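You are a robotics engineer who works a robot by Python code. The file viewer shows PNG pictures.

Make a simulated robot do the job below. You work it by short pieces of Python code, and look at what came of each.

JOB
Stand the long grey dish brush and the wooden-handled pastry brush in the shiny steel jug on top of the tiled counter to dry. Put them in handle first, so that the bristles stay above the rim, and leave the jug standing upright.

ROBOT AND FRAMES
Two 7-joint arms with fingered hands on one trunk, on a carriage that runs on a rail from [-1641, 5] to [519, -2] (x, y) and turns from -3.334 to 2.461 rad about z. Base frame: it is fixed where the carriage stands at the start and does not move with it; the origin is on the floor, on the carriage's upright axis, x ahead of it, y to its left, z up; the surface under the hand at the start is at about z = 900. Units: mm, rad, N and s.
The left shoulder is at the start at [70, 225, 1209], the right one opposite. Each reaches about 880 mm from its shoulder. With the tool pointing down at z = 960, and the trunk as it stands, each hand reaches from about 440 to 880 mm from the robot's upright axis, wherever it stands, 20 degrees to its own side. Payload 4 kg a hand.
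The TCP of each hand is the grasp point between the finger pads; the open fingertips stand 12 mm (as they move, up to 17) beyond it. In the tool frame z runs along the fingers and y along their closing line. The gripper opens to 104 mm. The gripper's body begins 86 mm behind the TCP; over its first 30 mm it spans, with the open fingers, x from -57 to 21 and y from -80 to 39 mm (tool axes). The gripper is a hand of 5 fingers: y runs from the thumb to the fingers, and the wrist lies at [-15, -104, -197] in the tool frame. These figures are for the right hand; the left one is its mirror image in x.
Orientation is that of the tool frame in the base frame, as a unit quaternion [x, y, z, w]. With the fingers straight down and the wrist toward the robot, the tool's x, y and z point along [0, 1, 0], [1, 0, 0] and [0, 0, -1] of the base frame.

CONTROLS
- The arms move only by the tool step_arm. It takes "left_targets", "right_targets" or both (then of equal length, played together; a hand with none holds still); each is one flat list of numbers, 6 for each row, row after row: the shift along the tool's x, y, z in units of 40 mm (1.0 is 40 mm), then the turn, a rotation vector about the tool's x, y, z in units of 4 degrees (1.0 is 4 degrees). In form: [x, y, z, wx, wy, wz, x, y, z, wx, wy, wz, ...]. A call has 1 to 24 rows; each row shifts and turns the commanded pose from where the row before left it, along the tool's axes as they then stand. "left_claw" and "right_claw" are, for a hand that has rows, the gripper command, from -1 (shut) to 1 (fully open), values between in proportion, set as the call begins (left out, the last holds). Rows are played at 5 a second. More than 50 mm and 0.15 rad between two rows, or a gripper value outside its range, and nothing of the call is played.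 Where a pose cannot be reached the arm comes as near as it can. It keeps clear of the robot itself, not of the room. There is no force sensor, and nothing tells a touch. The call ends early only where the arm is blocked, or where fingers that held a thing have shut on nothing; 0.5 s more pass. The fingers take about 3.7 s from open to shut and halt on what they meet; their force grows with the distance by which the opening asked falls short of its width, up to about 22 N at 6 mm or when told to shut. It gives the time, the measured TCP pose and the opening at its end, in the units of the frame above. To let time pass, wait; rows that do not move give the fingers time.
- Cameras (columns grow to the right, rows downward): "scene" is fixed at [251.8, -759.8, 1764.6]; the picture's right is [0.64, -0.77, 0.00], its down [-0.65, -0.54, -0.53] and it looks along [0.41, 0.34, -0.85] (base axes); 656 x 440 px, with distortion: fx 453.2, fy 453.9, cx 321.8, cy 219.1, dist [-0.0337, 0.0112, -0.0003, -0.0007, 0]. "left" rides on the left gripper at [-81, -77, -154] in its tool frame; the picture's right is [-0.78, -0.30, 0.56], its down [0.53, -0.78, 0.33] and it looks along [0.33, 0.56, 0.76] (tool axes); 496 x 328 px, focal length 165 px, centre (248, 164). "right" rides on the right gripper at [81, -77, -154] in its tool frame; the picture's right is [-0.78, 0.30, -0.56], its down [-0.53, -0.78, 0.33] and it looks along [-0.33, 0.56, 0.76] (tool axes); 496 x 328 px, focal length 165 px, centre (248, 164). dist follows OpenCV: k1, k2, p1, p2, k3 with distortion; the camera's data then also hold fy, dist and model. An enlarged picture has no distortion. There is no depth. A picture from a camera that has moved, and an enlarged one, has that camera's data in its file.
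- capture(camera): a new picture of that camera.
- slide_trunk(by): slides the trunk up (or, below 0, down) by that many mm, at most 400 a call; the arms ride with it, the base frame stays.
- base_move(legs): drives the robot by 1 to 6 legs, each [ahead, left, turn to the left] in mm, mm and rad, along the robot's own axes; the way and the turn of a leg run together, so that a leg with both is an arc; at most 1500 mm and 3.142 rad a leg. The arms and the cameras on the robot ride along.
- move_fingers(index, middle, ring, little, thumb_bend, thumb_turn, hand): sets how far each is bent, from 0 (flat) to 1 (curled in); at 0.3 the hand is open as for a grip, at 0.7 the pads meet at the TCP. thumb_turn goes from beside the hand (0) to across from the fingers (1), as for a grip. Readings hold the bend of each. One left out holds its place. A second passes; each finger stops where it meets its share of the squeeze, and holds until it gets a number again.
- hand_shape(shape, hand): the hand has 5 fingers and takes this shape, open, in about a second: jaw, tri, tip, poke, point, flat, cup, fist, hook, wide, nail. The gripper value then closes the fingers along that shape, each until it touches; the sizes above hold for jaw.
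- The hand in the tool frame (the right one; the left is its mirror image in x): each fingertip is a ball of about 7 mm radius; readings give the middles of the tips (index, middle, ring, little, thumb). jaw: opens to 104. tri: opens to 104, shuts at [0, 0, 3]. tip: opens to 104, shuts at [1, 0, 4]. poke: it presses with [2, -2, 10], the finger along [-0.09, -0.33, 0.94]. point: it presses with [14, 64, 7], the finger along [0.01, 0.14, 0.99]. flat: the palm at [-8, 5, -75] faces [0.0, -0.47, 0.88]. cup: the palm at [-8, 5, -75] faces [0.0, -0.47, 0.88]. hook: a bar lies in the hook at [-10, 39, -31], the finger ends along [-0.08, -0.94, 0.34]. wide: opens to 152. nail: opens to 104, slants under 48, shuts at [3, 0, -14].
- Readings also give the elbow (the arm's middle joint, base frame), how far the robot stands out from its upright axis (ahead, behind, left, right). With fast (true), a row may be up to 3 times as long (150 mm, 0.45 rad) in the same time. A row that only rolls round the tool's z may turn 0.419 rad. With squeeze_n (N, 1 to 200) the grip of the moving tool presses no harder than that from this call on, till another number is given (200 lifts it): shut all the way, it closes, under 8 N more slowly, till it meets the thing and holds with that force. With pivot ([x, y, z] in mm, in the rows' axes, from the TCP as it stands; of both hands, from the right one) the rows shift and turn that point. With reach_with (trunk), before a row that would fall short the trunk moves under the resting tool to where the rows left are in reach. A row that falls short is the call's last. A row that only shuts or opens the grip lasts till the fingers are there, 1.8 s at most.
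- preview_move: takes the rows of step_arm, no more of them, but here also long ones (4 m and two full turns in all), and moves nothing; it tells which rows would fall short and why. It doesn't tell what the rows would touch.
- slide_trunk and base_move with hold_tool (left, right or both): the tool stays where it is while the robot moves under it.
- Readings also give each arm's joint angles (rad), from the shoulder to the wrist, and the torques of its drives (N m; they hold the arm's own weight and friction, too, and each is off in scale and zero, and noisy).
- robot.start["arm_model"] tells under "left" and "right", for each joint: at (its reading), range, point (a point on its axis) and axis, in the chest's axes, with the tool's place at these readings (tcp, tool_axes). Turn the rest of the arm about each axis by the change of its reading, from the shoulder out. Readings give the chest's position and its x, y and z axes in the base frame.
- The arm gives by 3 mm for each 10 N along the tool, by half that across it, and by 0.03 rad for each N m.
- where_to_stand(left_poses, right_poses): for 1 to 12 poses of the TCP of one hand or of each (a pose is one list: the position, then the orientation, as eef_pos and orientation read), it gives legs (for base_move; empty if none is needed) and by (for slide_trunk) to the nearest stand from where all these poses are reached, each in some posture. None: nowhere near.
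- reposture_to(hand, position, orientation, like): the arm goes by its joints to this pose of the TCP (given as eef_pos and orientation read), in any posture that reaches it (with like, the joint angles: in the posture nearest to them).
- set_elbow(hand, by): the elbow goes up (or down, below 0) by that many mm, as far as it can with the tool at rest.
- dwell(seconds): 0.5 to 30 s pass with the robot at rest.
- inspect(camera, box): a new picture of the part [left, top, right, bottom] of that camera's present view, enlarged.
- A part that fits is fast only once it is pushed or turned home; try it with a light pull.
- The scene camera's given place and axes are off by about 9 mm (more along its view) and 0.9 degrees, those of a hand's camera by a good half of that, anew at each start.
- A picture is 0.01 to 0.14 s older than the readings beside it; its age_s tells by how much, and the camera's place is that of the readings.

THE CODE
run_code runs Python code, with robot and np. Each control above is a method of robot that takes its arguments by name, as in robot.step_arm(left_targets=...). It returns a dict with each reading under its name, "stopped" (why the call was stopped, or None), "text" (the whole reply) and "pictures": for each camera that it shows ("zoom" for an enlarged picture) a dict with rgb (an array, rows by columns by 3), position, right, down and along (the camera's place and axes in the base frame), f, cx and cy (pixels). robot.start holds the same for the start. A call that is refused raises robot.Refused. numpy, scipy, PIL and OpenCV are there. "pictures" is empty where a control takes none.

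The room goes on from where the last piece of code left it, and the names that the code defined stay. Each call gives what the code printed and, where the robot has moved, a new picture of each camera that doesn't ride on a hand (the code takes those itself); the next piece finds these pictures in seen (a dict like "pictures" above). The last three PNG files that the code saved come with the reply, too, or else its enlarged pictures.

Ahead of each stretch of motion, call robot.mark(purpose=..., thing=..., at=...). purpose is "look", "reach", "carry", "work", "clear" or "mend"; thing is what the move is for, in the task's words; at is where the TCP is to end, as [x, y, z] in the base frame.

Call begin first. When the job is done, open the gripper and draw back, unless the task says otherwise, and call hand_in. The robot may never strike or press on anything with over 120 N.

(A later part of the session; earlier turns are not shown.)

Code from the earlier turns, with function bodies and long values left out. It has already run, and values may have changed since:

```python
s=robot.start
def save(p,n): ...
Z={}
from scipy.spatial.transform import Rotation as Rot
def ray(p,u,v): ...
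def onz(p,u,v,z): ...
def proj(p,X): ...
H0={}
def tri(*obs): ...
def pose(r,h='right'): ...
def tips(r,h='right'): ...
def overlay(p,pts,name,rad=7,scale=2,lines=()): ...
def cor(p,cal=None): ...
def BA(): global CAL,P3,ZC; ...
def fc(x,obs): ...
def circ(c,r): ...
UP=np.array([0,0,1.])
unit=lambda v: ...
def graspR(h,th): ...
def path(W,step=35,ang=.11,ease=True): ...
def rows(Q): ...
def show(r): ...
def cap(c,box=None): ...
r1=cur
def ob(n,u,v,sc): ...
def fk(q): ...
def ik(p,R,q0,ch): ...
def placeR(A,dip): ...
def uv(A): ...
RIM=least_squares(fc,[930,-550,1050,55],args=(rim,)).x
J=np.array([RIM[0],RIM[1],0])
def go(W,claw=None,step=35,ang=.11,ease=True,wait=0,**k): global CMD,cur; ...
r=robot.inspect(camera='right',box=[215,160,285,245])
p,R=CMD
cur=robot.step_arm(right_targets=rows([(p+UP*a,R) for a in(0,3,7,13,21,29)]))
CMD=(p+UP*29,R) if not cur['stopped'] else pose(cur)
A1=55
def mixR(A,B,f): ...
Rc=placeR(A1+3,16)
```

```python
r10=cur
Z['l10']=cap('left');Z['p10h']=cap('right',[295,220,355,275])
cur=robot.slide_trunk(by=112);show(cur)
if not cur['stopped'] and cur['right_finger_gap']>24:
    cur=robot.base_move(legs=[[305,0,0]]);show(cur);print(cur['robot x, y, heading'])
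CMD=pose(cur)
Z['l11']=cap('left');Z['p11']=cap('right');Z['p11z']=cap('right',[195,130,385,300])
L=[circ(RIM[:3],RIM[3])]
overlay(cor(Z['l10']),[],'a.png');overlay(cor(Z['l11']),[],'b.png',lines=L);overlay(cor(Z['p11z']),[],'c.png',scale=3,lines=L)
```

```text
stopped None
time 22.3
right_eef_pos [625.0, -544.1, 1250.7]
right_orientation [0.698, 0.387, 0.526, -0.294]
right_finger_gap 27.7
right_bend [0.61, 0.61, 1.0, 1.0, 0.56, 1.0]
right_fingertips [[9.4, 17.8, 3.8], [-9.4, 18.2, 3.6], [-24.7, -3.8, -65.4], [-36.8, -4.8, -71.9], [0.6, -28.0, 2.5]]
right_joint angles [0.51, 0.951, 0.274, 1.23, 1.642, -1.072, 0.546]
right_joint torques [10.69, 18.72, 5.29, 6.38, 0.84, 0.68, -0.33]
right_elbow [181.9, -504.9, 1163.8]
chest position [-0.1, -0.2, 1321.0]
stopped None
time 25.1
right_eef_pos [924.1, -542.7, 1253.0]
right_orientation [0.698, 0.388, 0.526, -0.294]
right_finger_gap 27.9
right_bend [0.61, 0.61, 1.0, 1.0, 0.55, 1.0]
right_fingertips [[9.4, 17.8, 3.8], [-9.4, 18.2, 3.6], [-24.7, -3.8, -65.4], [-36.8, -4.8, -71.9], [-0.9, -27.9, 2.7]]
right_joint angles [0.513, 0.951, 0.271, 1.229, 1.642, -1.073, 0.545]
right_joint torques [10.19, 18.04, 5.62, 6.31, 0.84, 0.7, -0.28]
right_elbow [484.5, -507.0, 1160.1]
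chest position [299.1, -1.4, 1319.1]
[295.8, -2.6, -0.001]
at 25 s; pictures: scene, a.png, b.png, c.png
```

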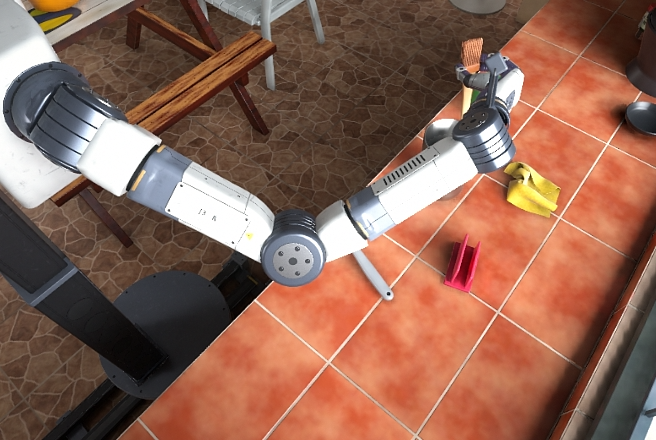

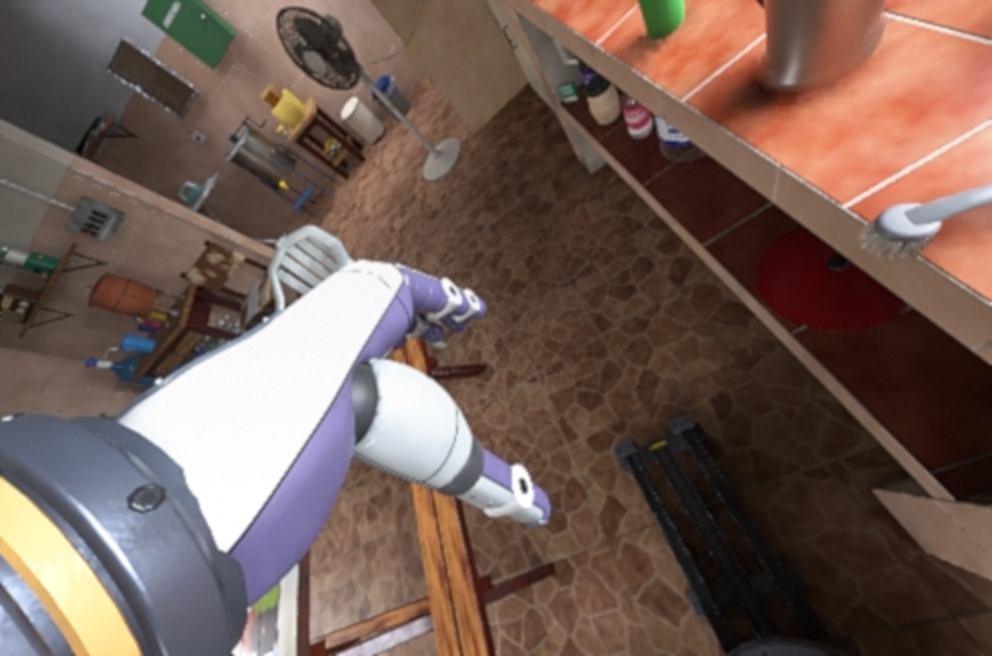

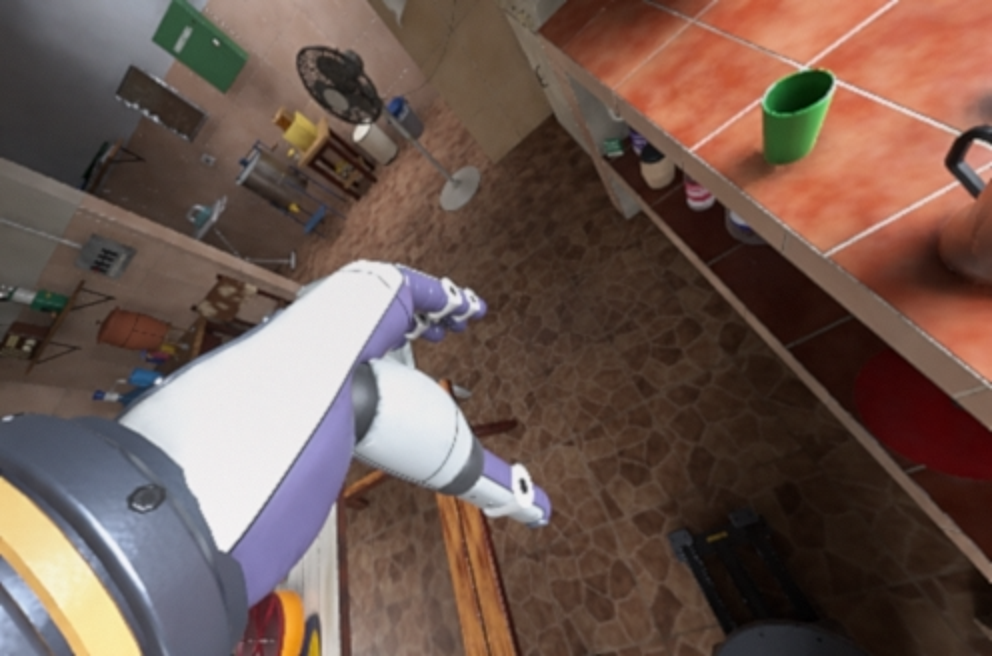

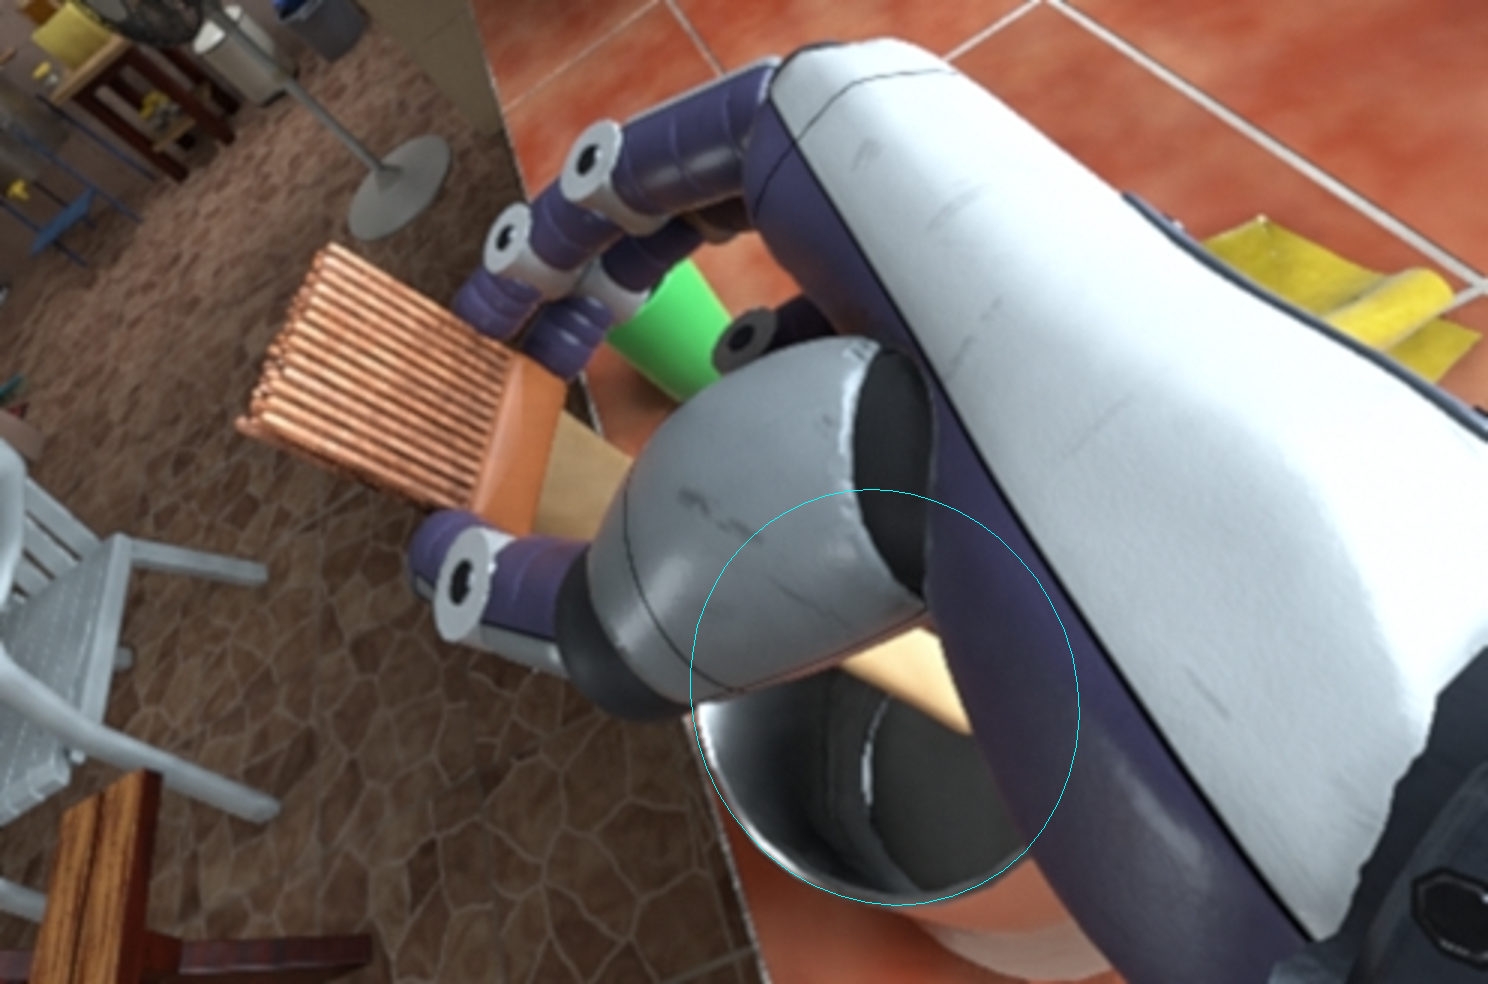

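```python
def toolpose(p):
    M0=np.column_stack([H0['right'][k] for k in('right','down','along')]);p0,R0=pose(s)
    Mt=R0.T@M0;R=np.column_stack([p[k] for k in('right','down','along')])@Mt.T
    return p['position']-R@[81,-77,-154],R
def ontool(pic,u,v,P,x):
    o,d=ray(cor(pic),u,v);o=P[1].T@(o-P[0]);d=P[1].T@d;return o+d*(x-o[0])/d[0]
for n,u,v,x in[('mcp',462,222,-48),('pip',594,251,-53),('dip',587,358,-48),('meta',445,450,-52),('heel',430,650,-50)]:print(n,ontool(Z['s1'],u/2,v/2,pose(r1),x))
P9=toolpose(Z['p9z']);X,e=tri((cor(Z['s9']),568,257),(cor(Z['p9z']),1398/3,970/3));print('hole',P9[1].T@(X-P9[0]),e)
P10=toolpose(Z['p10z'])
for a,b in[((1064,186),(470,288)),((962,216),(362,553)),((1066,293),(748,455))]:
    X,e=tri((cor(Z['s10']),a[0]/2,a[1]/2),(cor(Z['p10z']),b[0]/3,b[1]/3));print(P10[1].T@(X-P10[0]),e)
c=cor(Z['p11z'])
for z in(902,910,920):print(z,[np.linalg.norm(onz(c,u/3,v/3,z)[:2]-J[:2]).round(1) for u,v in[(887,700),(868,770),(880,835),(920,888)]])
Z['s11']=cap('scene',[400,25,550,170]);Z['l11z']=cap('left',[430,40,496,150])
overlay(cor(Z['s11']),[],'a.png',lines=L);overlay(cor(Z['l11z']),[],'b.png',lines=L)
```

```text
mcp [-48.   21.  -81.4]
pip [-53.   14.  -46.4]
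dip [-48.   -5.7 -53.3]
meta [ -52.   -24.  -114.8]
heel [ -50.   -57.5 -133.6]
hole [-155.3    1.4   14.4] [0.8 0.8]
[41.  15.3  8.3] [0.3 0.3]
[ 38.3 -18.7  10.5] [0.1 0.1]
[-2.6 15.2  6.7] [0.4 0.4]
902 [np.float64(55.0), np.float64(53.7), np.float64(53.1), np.float64(49.7)]
910 [np.float64(51.4), np.float64(50.6), np.float64(51.0), np.float64(48.8)]
920 [np.float64(46.9), np.float64(46.8), np.float64(48.5), np.float64(47.8)]
at 25 s; pictures: a.png, b.png
```

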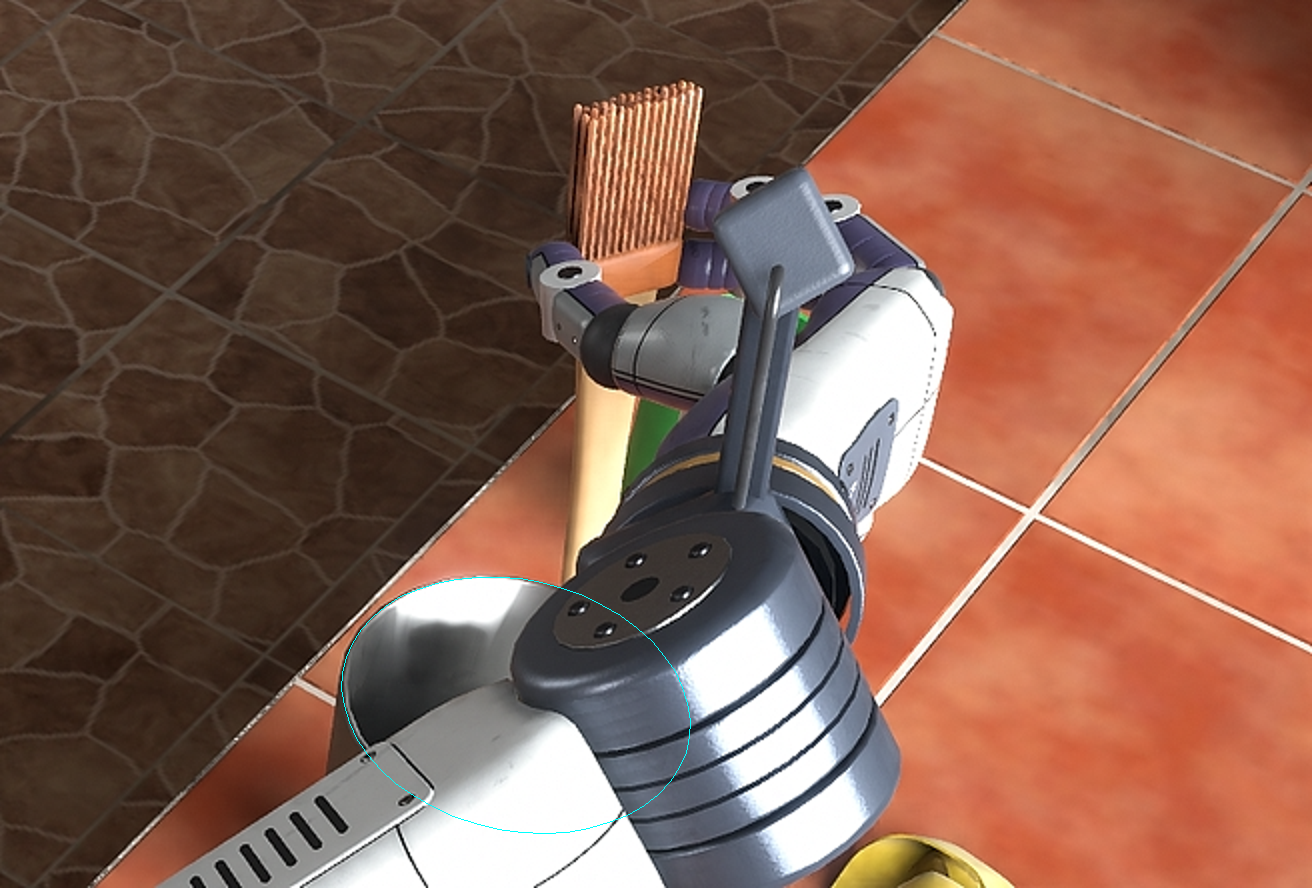

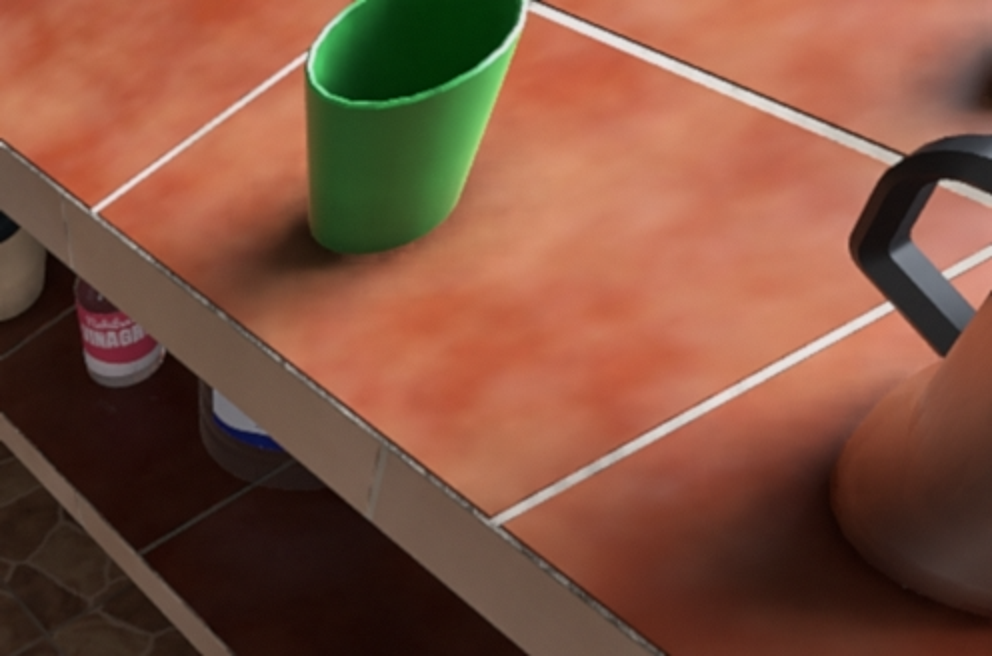

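```python
def caps(a,b,r0,r1,n=8):return [np.r_[np.array(a)*(1-t)+np.array(b)*t,r0*(1-t)+r1*t] for t in np.linspace(0,1,n)]
LOW=np.array(caps((-47,21,-81),(-45,12,-48),11,10)+caps((-45,12,-48),(-40,-7,-56),10,9)+caps((-40,-7,-56),(-37,-5,-72),9,8)+caps((-47,21,-81),(-43,-24,-110),11,15,12)+caps((-43,-24,-110),(-38,-52,-128),15,18)+caps((-30,28,-77),(-29,17,-36),11,10)+caps((-29,17,-36),(-26,-7,-46),10,9)+caps((-15,-70,-152),(-15,-104,-197),45,60))
ring=np.array([RIM[:3]+[60*np.cos(t),60*np.sin(t),-1.5] for t in np.linspace(0,2*np.pi,180)])
def clr(p,R,S=LOW,T=None,rt=1.5):
    X=p+S[:,:3]@R.T;T=ring if T is None else T
    return (np.linalg.norm(X[:,None]-T[None],axis=2)-S[:,3:4]-rt).min()
eT=np.array([-166,.5,11]);hT=np.array([0,-5.5,7])
def rel(A,dip,roll,rend,lat,zend):
    R=placeR(A,dip)@Rot.from_rotvec([0,0,np.radians(roll)]).as_matrix()
    return J+uv(A)*rend+uv(A-90)*lat+UP*zend-R@eT,R
for dip in(15,18,21,24):
  for roll,lat in((2,0),(8,0),(8,-8),(14,0),(14,-12)):
    best=None
    for rend in np.arange(20,-30,-1.):
        p,R=rel(A1,dip,roll,rend,lat,905);e=p+R@eT;d=R@unit(hT-eT);c=e+d*(1050-905)/d[2]
        if np.linalg.norm((c-J)[:2])<=51:break
    for ze in np.arange(960,900,-1.):
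        if clr(*rel(A1,dip,roll,rend,lat,ze))<5:break
    print(dip,roll,lat,'rend',rend,'zend',ze+1,'lean',np.degrees(np.arccos(d[2])).round(1),'az',np.degrees(np.arctan2(*(c-J)[1::-1])).round())
print(CMD[0]+CMD[1]@eT-J)
```

```text
15 2 0 rend 15.0 zend 925.0 lean 13.6 az 55.0
15 8 0 rend 13.0 zend 932.0 lean 14.8 az 37.0
15 8 -8 rend 15.0 zend 930.0 lean 14.8 az 46.0
15 14 0 rend 5.0 zend 938.0 lean 18.0 az 17.0
15 14 -12 rend 12.0 zend 936.0 lean 18.0 az 32.0
18 2 0 rend 7.0 zend 923.0 lean 16.6 az 55.0
18 8 0 rend 5.0 zend 929.0 lean 17.6 az 37.0
18 8 -8 rend 7.0 zend 928.0 lean 17.6 az 46.0
18 14 0 rend -4.0 zend 936.0 lean 20.3 az 16.0
18 14 -12 rend 3.0 zend 934.0 lean 20.3 az 32.0
21 2 0 rend -1.0 zend 921.0 lean 19.6 az 55.0
21 8 0 rend -4.0 zend 927.0 lean 20.5 az 36.0
21 8 -8 rend -2.0 zend 926.0 lean 20.5 az 46.0
21 14 0 rend -13.0 zend 935.0 lean 22.8 az 15.0
21 14 -12 rend -5.0 zend 932.0 lean 22.8 az 31.0
24 2 0 rend -10.0 zend 920.0 lean 22.6 az 55.0
24 8 0 rend -13.0 zend 926.0 lean 23.3 az 36.0
24 8 -8 rend -11.0 zend 924.0 lean 23.3 az 45.0
24 14 0 rend -22.0 zend 935.0 lean 25.4 az 14.0
24 14 -12 rend -14.0 zend 930.0 lean 25.4 az 30.0
[ -37.7  -28.4 1090.4]
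at 25 s; pictures: none, as the robot has not moved
```

```python
for dip in(9,12,15,18):
  for roll,lat in((-4,0),(-4,10),(-8,0),(-8,10),(-8,20),(-12,10),(-12,20)):
    for rend in np.arange(35,-30,-1.):
        p,R=rel(A1,dip,roll,rend,lat,905);e=p+R@eT;d=R@unit(hT-eT);c=e+d*(1050-905)/d[2]
        if np.linalg.norm((c-J)[:2])<=48:break
    for ze in np.arange(960,900,-1.):
        if clr(*rel(A1,dip,roll,rend,lat,ze))<5:break
    print(dip,roll,lat,'rend',rend,'zend',ze+1,'lean',np.degrees(np.arccos(d[2])).round(1),'az',np.degrees(np.arctan2(*(c-J)[1::-1])).round())
```

```text
9 -4 0 rend 26.0 zend 933.0 lean 9.7 az 74.0
9 -4 10 rend 28.0 zend 933.0 lean 9.7 az 62.0
9 -8 0 rend 21.0 zend 934.0 lean 12.6 az 88.0
9 -8 10 rend 25.0 zend 934.0 lean 12.6 az 75.0
9 -8 20 rend 28.0 zend 934.0 lean 12.6 az 62.0
9 -12 10 rend 20.0 zend 935.0 lean 15.9 az 89.0
9 -12 20 rend 25.0 zend 935.0 lean 15.9 az 76.0
12 -4 0 rend 18.0 zend 929.0 lean 12.2 az 74.0
12 -4 10 rend 20.0 zend 929.0 lean 12.2 az 62.0
12 -8 0 rend 13.0 zend 930.0 lean 14.6 az 88.0
12 -8 10 rend 18.0 zend 930.0 lean 14.6 az 75.0
12 -8 20 rend 20.0 zend 930.0 lean 14.6 az 62.0
12 -12 10 rend 12.0 zend 930.0 lean 17.5 az 90.0
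12 -12 20 rend 17.0 zend 931.0 lean 17.5 az 76.0
15 -4 0 rend 10.0 zend 925.0 lean 14.9 az 74.0
15 -4 10 rend 12.0 zend 925.0 lean 14.9 az 62.0
15 -8 0 rend 4.0 zend 926.0 lean 16.9 az 89.0
15 -8 10 rend 10.0 zend 926.0 lean 16.9 az 75.0
15 -8 20 rend 12.0 zend 926.0 lean 16.9 az 63.0
15 -12 10 rend 4.0 zend 927.0 lean 19.5 az 90.0
15 -12 20 rend 9.0 zend 927.0 lean 19.5 az 77.0
18 -4 0 rend 1.0 zend 922.0 lean 17.7 az 75.0
18 -4 10 rend 4.0 zend 922.0 lean 17.7 az 62.0
18 -8 0 rend -4.0 zend 923.0 lean 19.3 az 89.0
18 -8 10 rend 1.0 zend 923.0 lean 19.3 az 76.0
18 -8 20 rend 4.0 zend 922.0 lean 19.3 az 63.0
18 -12 10 rend -5.0 zend 924.0 lean 21.6 az 91.0
18 -12 20 rend 1.0 zend 924.0 lean 21.6 az 77.0
at 25 s; pictures: none, as the robot has not moved
```

```python
F=rel(A1,17,-4,6,5,924)
robot.mark(purpose='carry',thing='wooden-handled pastry brush',at=F[0].tolist())
W=[rel(A1+1,16.5,-2,-8,2,1068),rel(A1,17,-4,4,5,1000),F]
for p,R in path([CMD]+W,22):print((p+R@eT-J).round(),end=' ')
go(W,step=22)
Z['p12z']=cap('right',[175,110,385,320]);Z['s12']=cap('scene',[390,60,530,210])
overlay(cor(Z['p12z']),[],'a.png',scale=3,lines=L);overlay(cor(Z['s12']),[],'b.png',lines=L)
```

```text
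[ -38.  -28. 1090.] [ -27.  -22. 1087.] [  -9.  -12. 1076.] [  -1.   -6. 1063.] [   2.   -3. 1044.] [   5.   -1. 1021.] [  6.   0. 999.] [  7.   1. 978.] [  7.   2. 956.] [  8.   2. 935.] [  8.   2. 924.] stopped None
time 27.5
right_eef_pos [964.0, -506.6, 1086.1]
right_orientation [0.7, 0.397, 0.535, -0.257]
right_finger_gap 28.4
right_bend [0.62, 0.61, 1.0, 1.0, 0.55, 1.0]
right_fingertips [[9.4, 17.8, 3.8], [-9.4, 18.2, 3.6], [-24.7, -3.8, -65.4], [-36.8, -4.8, -71.9], [0.8, -28.3, 2.8]]
right_joint angles [0.417, 0.682, 0.281, 1.091, 1.632, -0.883, 0.15]
right_joint torques [10.96, 16.04, 4.48, 8.14, 0.93, 0.45, -0.24]
right_elbow [492.6, -443.0, 1088.3]
chest position [300.3, 0.0, 1319.6]
tips [[ 981.9 -510.8 1095.1]
 [ 980.  -516.5 1077.3]
 [ 922.4 -562.8 1081.6]
 [ 916.7 -570.7 1071.9]
 [ 942.1 -488.5 1084.2]]
err [ 1.1 -2.5  0.6] [-0.1  0.2  0.2]
at 28 s; pictures: scene, a.png, b.png
```

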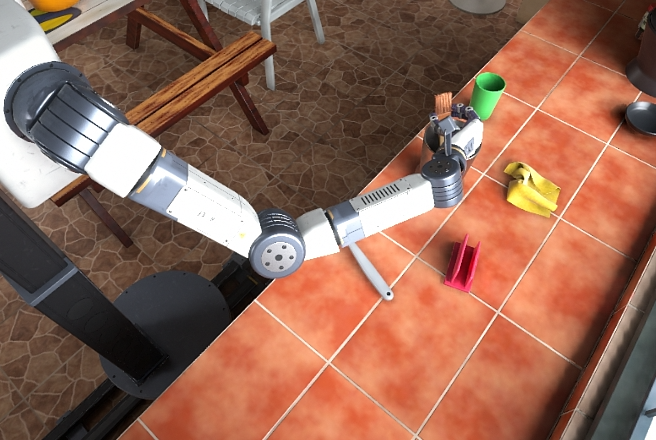

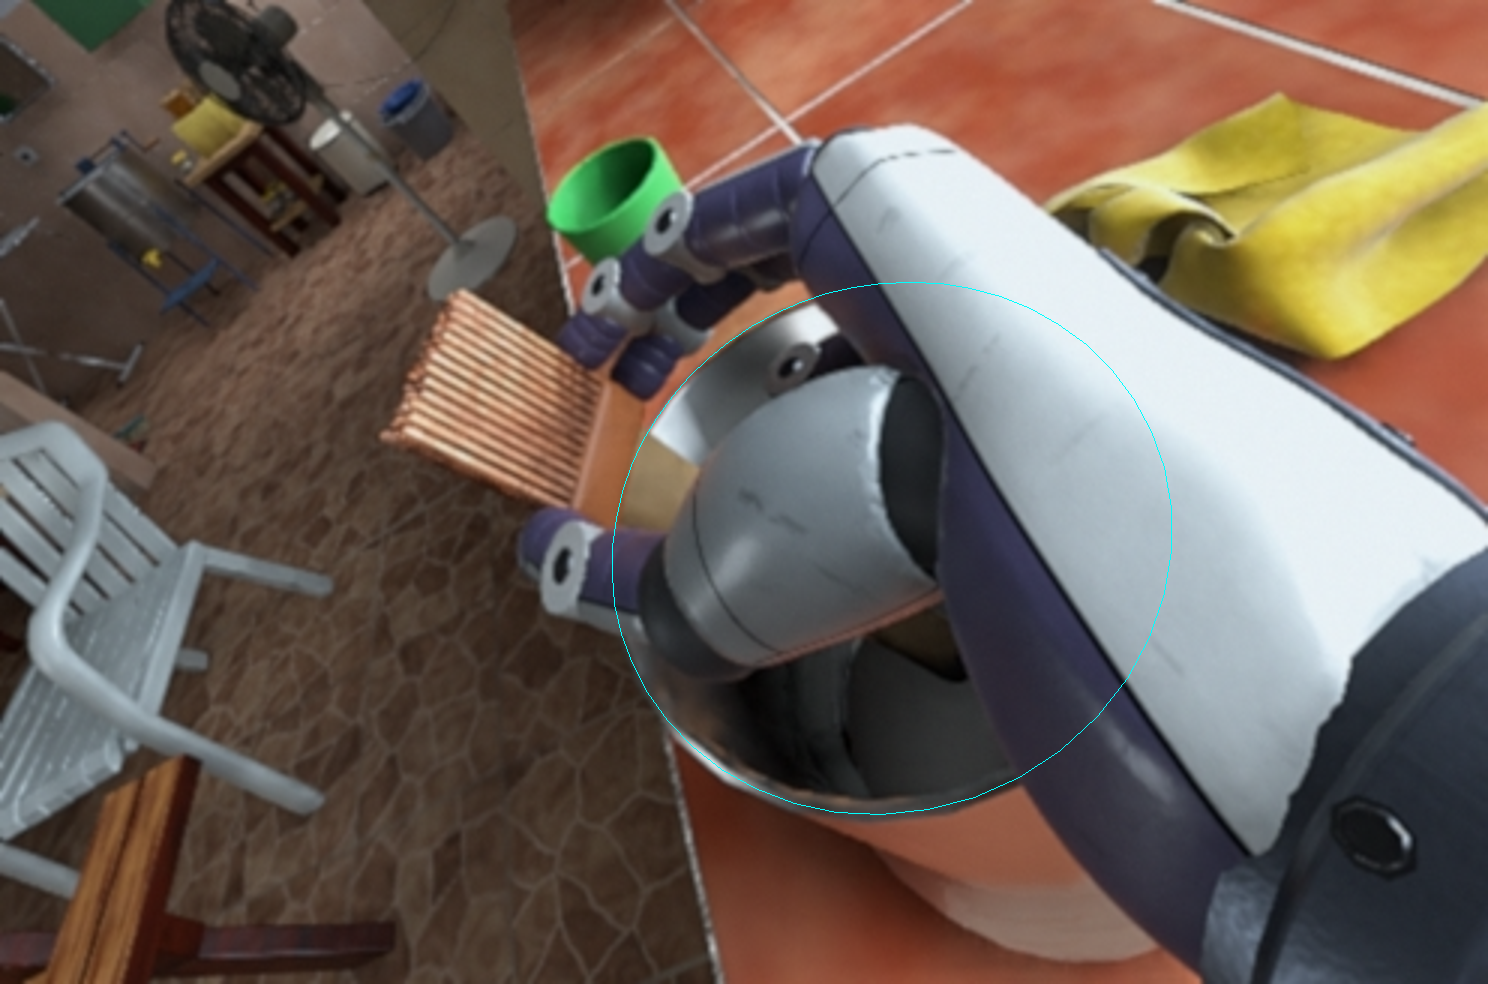

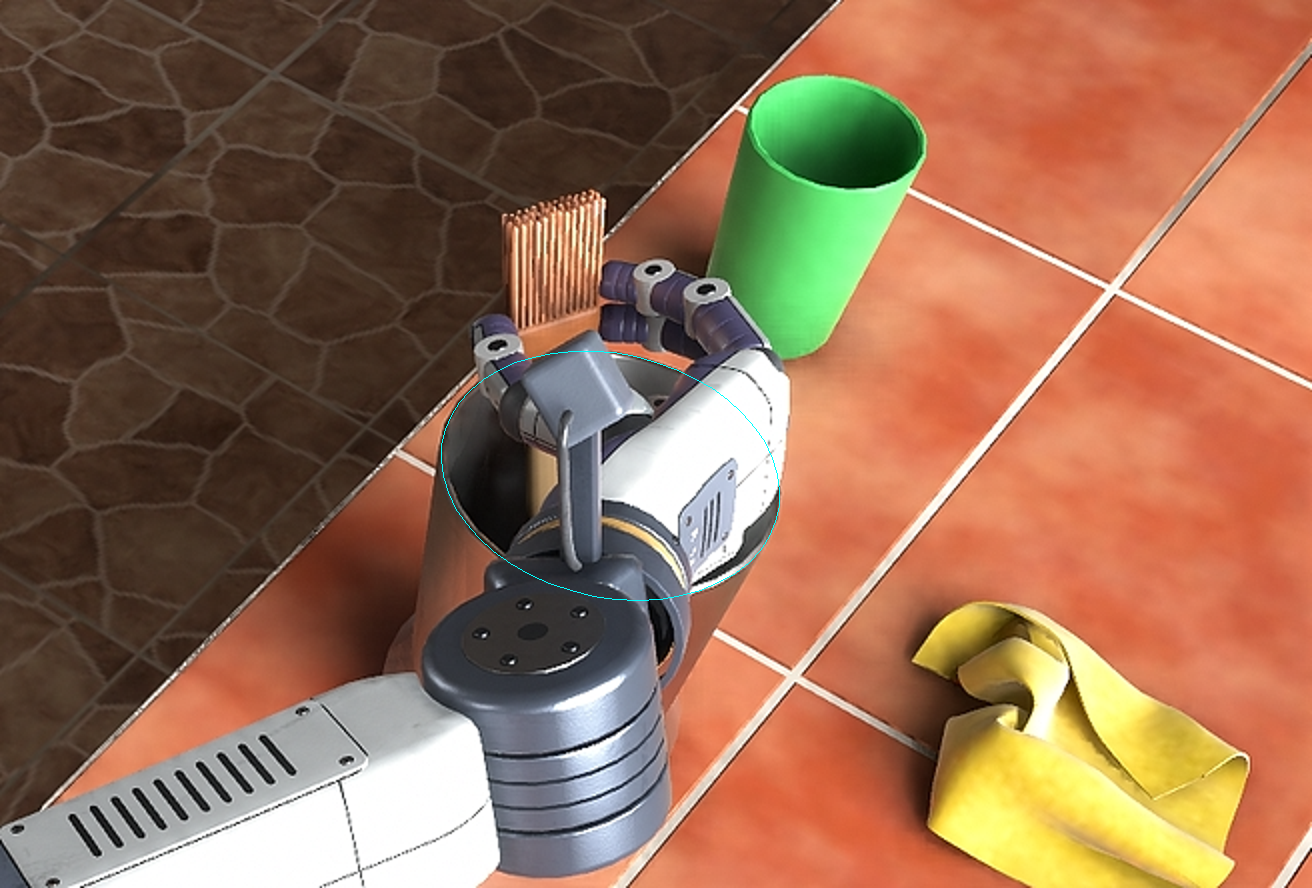

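```python
robot.mark(purpose='clear',thing='wooden-handled pastry brush',at=(CMD[0]-uv(A1)*45+UP*60).tolist())
cur=robot.step_arm(right_targets=[0.]*6,right_claw=0.1);show(cur)
Z['p13z']=cap('right',[175,110,385,320]);Z['s13']=cap('scene',[390,60,530,210])
overlay(cor(Z['p13z']),[],'a.png',scale=3,lines=L);overlay(cor(Z['s13']),[],'b.png',lines=L)
```

```text
stopped None
time 28.9
right_eef_pos [963.8, -506.8, 1086.4]
right_orientation [0.7, 0.397, 0.535, -0.257]
right_finger_gap 57.5
right_bend [0.48, 0.48, 0.96, 0.97, 0.47, 1.0]
right_fingertips [[9.0, 34.8, 3.4], [-8.4, 36.5, 4.1], [-25.1, -7.2, -55.5], [-36.3, -8.2, -63.1], [0.1, -37.4, 3.1]]
right_joint angles [0.415, 0.682, 0.281, 1.093, 1.632, -0.883, 0.152]
right_joint torques [11.06, 15.86, 4.48, 7.65, 0.91, 0.39, -0.32]
right_elbow [494.2, -444.2, 1090.5]
chest position [300.2, -0.1, 1319.6]
at 29 s; pictures: scene, a.png, b.png
```

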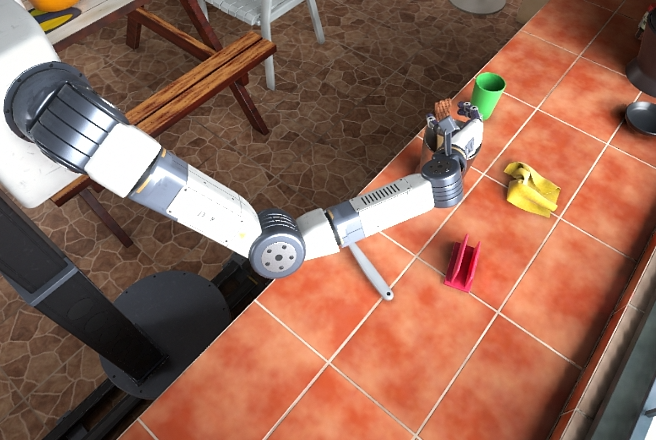

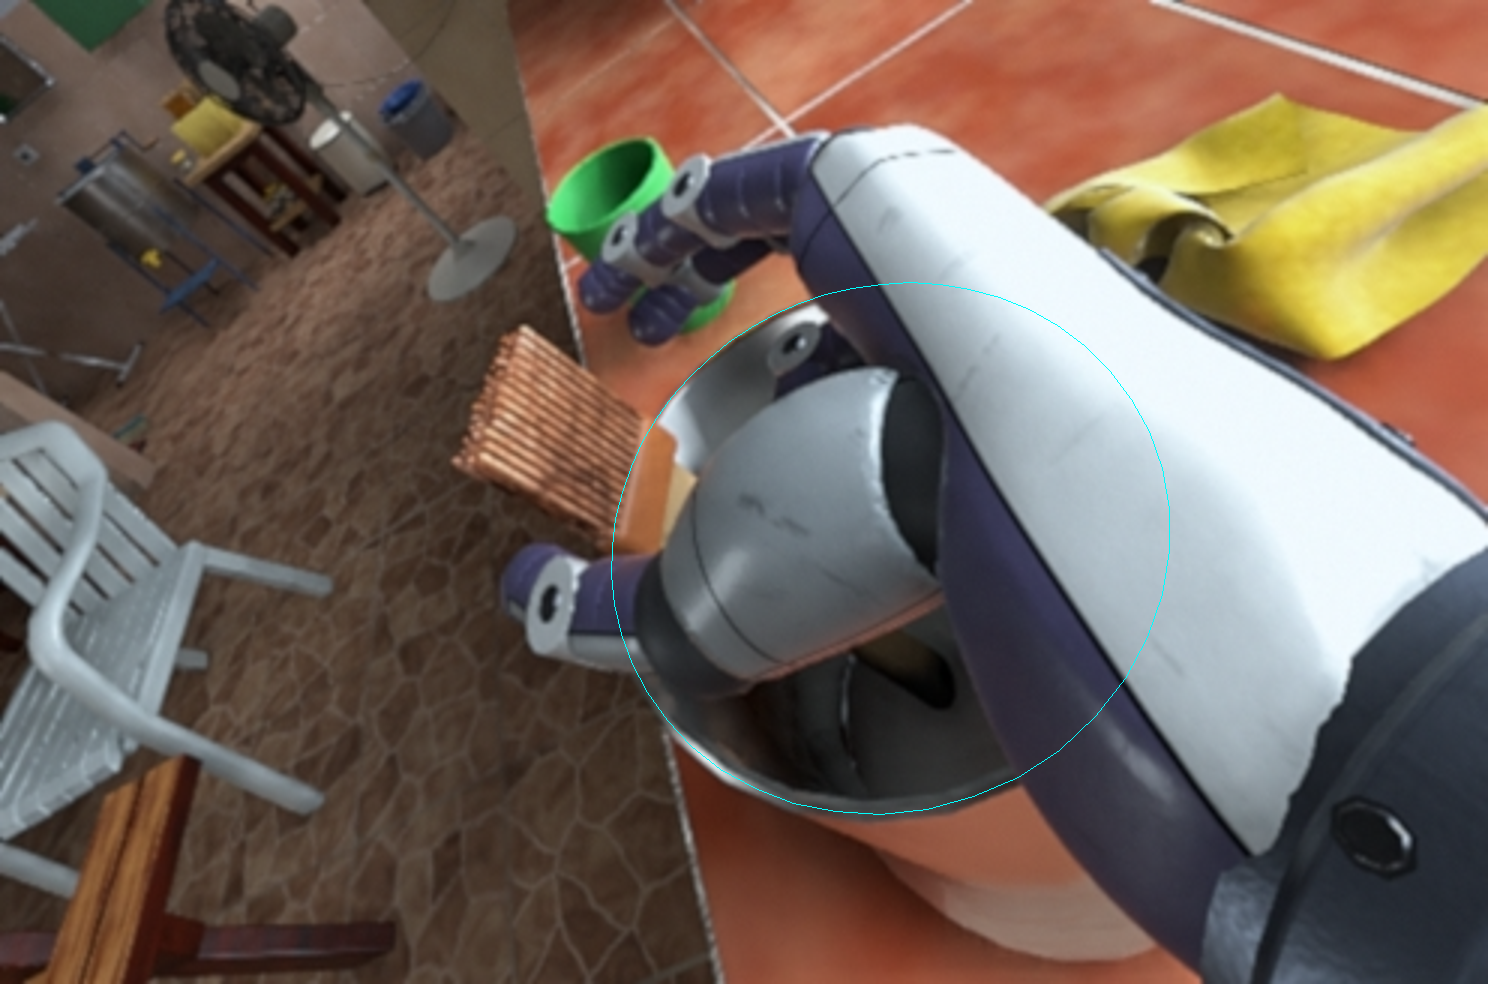

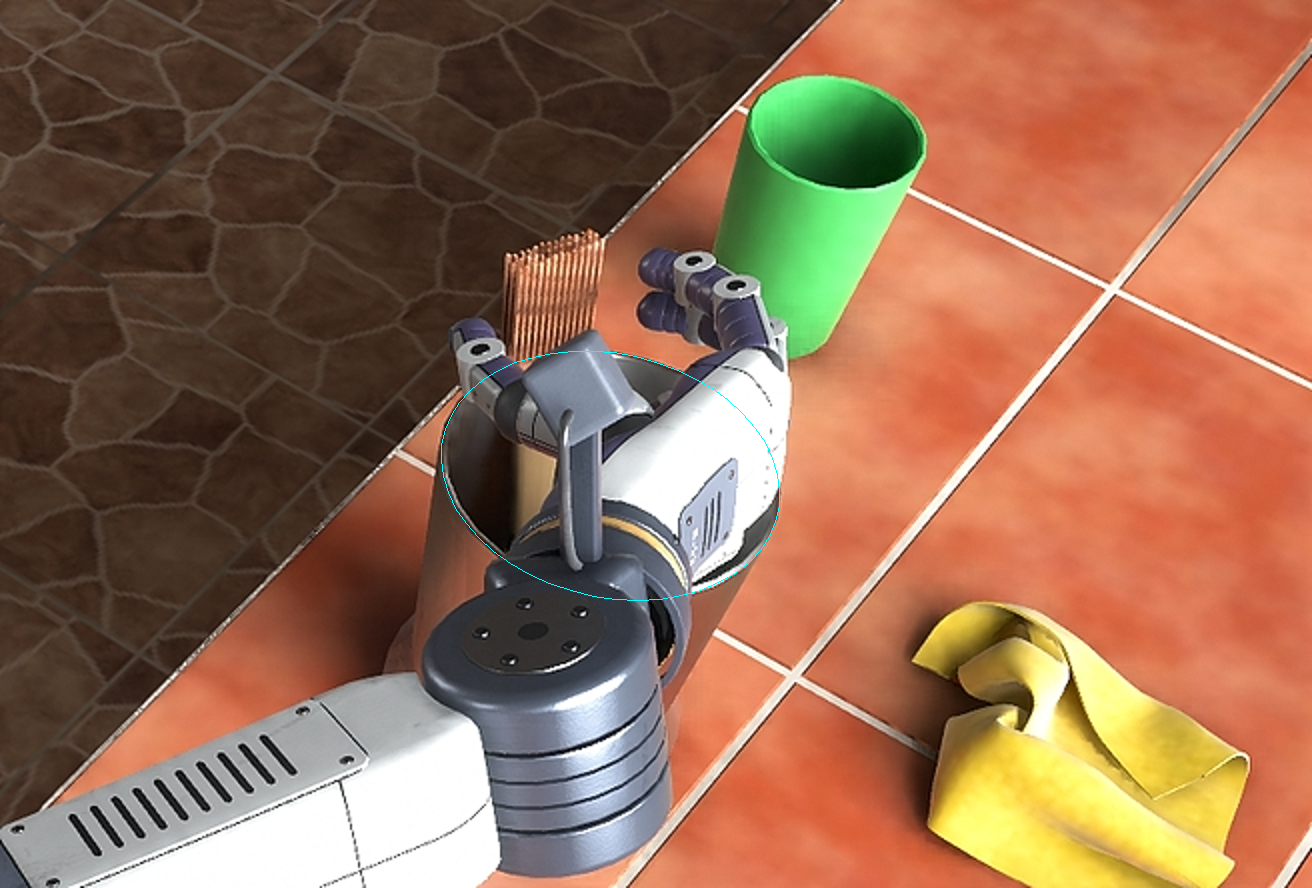

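```python
hD=unit((P3['dt']-P3['dh'])*[1,1,0]);nD=np.cross(hD,UP);O=P3['dh']*[1,1,0]
def onpl(p,u,v):
    o,d=ray(p,u,v);return o+d*((O-o)@nD)/(d@nD)
c=cor(Z['p1a']);print(hD*100)
prof=[]
for u,v in[(770,893),(785,820),(820,700),(865,580),(910,480),(950,400),(976,330),(990,250),(995,190),(1000,110)]:
    X=onpl(c,u/3,v/3);prof.append(((X-O)@hD,X[2]));print(np.array(prof[-1]),end=' ')
print()
c=cor(Z['dish'])
for a,b,z in[((214,105),(243,88),933),((236,128),(261,111),932),((254,150),(280,135),930),((274,177),(299,161),928),((293,205),(320,188),925),((330,268),(366,247),917),((375,330),(410,306),910)]:
    A,B=onz(c,*a,z),onz(c,*b,z);print(np.array([((A+B)/2-O)@hD,(A-O)@nD,(B-O)@nD]))
CL=[O+hD*a+UP*b for a,b in prof]
overlay(cor(Z['dish']),[],'a.png',lines=[CL]);overlay(cor(Z['rdish']),[],'b.png',lines=[CL]);overlay(cor(Z['ldish']),[],'c.png',lines=[CL])
```

```text
[28.1 96.   0. ]
[ -9.9 908.1] [ 10.3 908. ] [ 45.2 910.7] [ 81.8 916.2] [113.7 923. ] [140.  929.8] [163.7 933.3] [191.9 933.1] [213.9 931.2] [244.6 928.2] 
[197.6 -12.2   9.1]
[178.2 -10.    9.1]
[160.   -9.1   9.6]
[139.9  -9.1   9.3]
[119.8  -9.7  10. ]
[ 77.5 -13.1  12.2]
[ 35.4 -12.5  13. ]
at 29 s; pictures: a.png, b.png, c.png
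```

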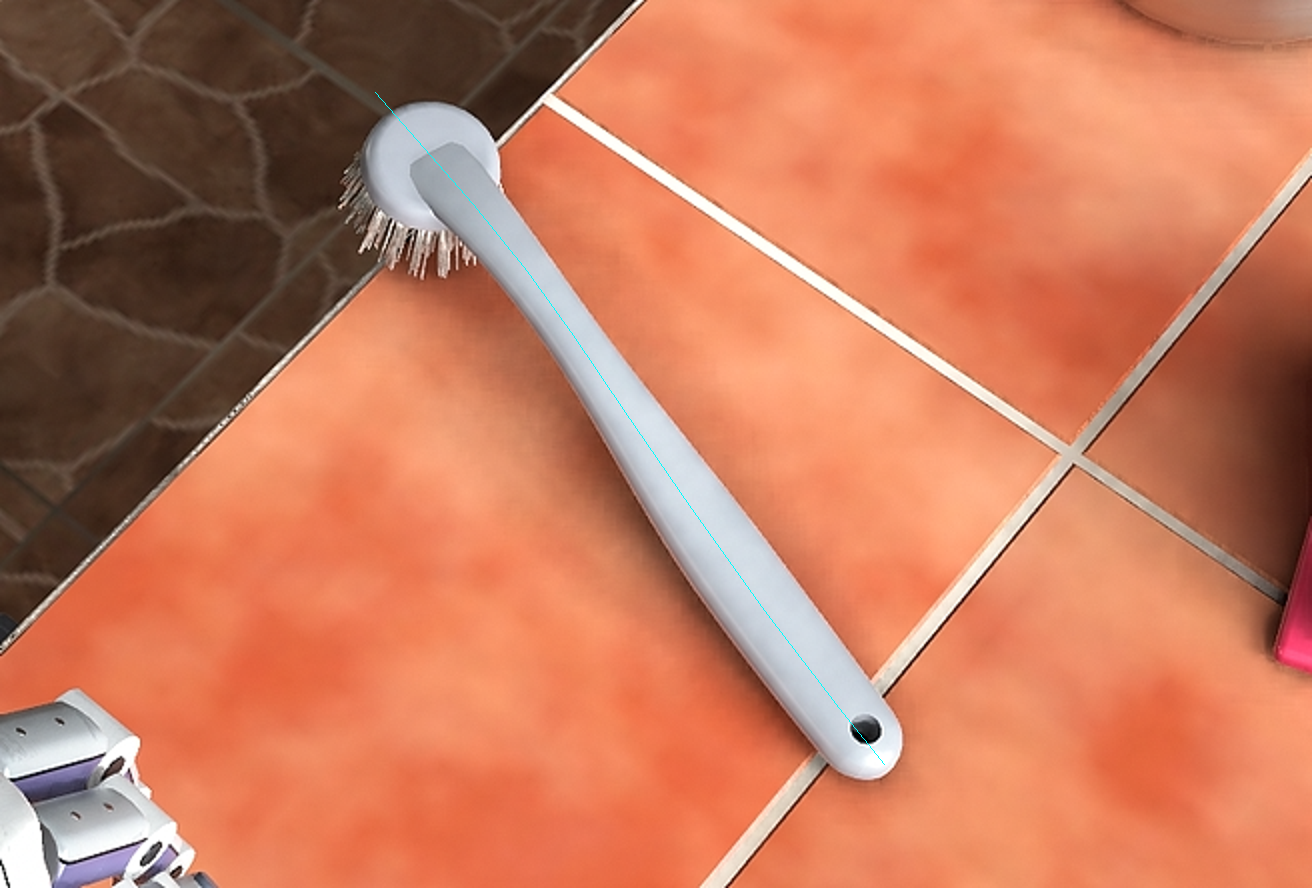

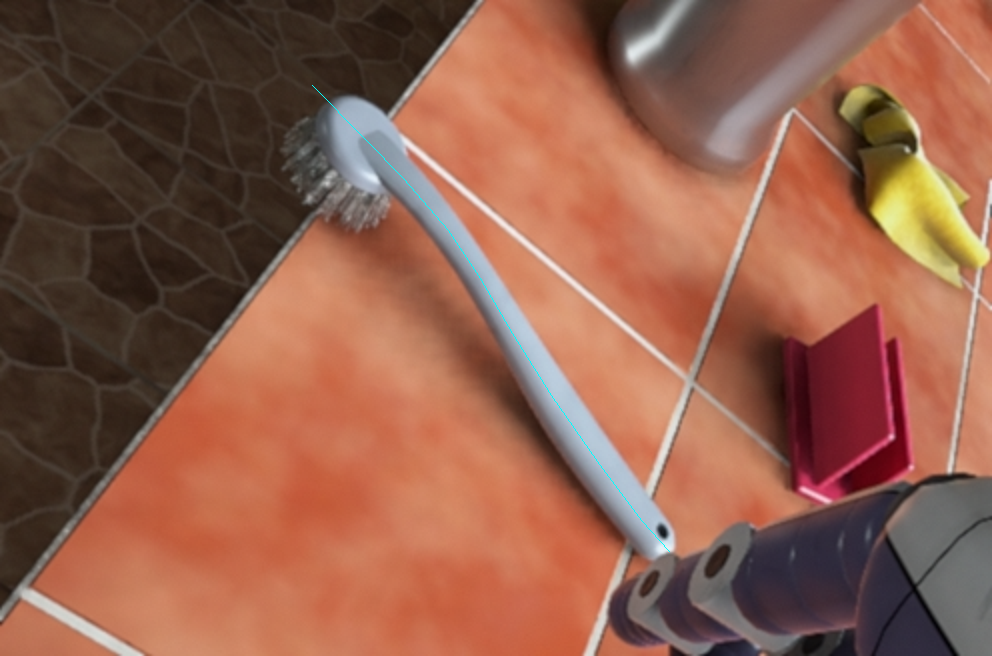

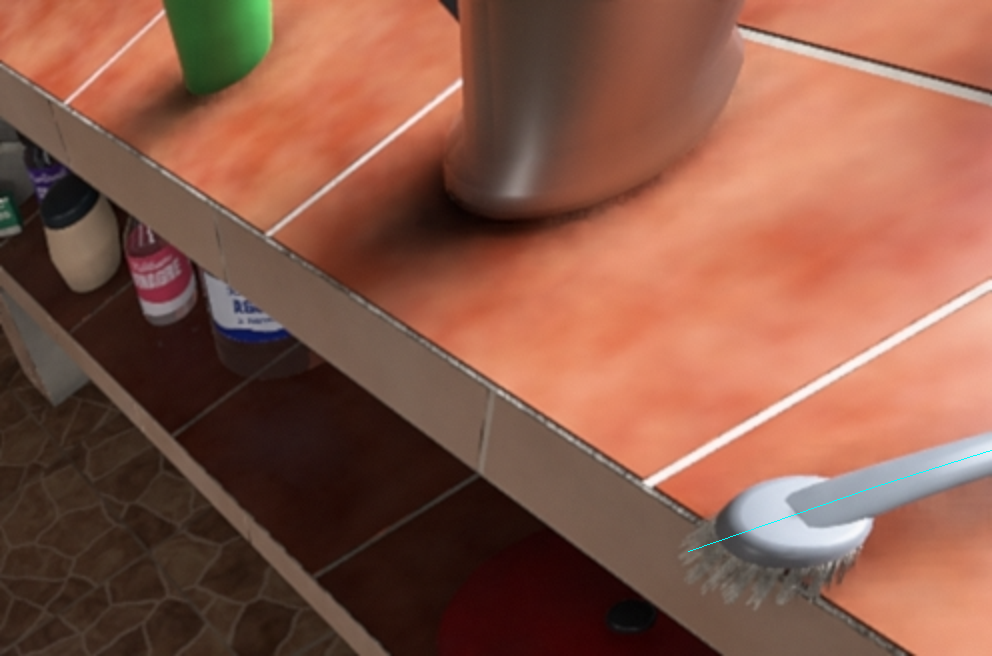

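```python
gD=O+hD*170+UP*935.5;RgD=graspR(hD,0);p,R=CMD
W=[(p-uv(A1)*10+UP*30,R),(p-uv(A1)*30+[-25,0,58],mixR(R,RgD,.12)),(np.array([800,-505,1115.]),mixR(R,RgD,.55)),(gD+[18,-4,95],mixR(R,RgD,.95)),(gD+UP*38,RgD)]
robot.mark(purpose='reach',thing='long grey dish brush',at=gD.tolist())
if go(W,claw=-0.05,step=35,ang=.12):
    Z['d1']=cap('right',[175,135,335,285]);Z['s14']=cap('scene',[390,60,530,210]);Z['l14']=cap('left')
    overlay(cor(Z['d1']),list(tips(cur)[[0,1,4]]),'a.png',scale=3,lines=[CL,[gD-UP*3-nD*25,gD-UP*3+nD*25]]);overlay(cor(Z['s14']),[],'b.png',lines=L)
```

```text
stopped None
time 32.2
right_eef_pos [669.2, -462.1, 973.0]
right_orientation [0.8, 0.6, -0.002, 0.0]
right_finger_gap 49.5
right_bend [0.51, 0.51, 0.95, 0.96, 0.51, 1.0]
right_fingertips [[9.3, 32.1, 4.4], [-8.9, 31.8, 3.1], [-24.9, -7.7, -54.8], [-36.0, -8.3, -61.2], [-0.4, -32.4, 3.8]]
right_joint angles [-0.649, 0.82, 0.545, 2.217, 0.674, -1.148, 0.49]
right_joint torques [1.52, 12.39, 6.7, 4.67, -0.23, 0.52, -0.2]
right_elbow [248.4, -484.3, 1132.3]
chest position [300.3, -0.1, 1319.4]
tips [[ 702.6 -462.2  968.5]
 [ 697.2 -479.6  969.9]
 [ 655.  -483.7 1027.9]
 [ 651.3 -494.2 1034.3]
 [ 638.  -453.4  969.3]]
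err [ 0.7 -1.4 -0.5] [-0.1  0.2  0.1]
at 32 s; pictures: scene, a.png, b.png
```

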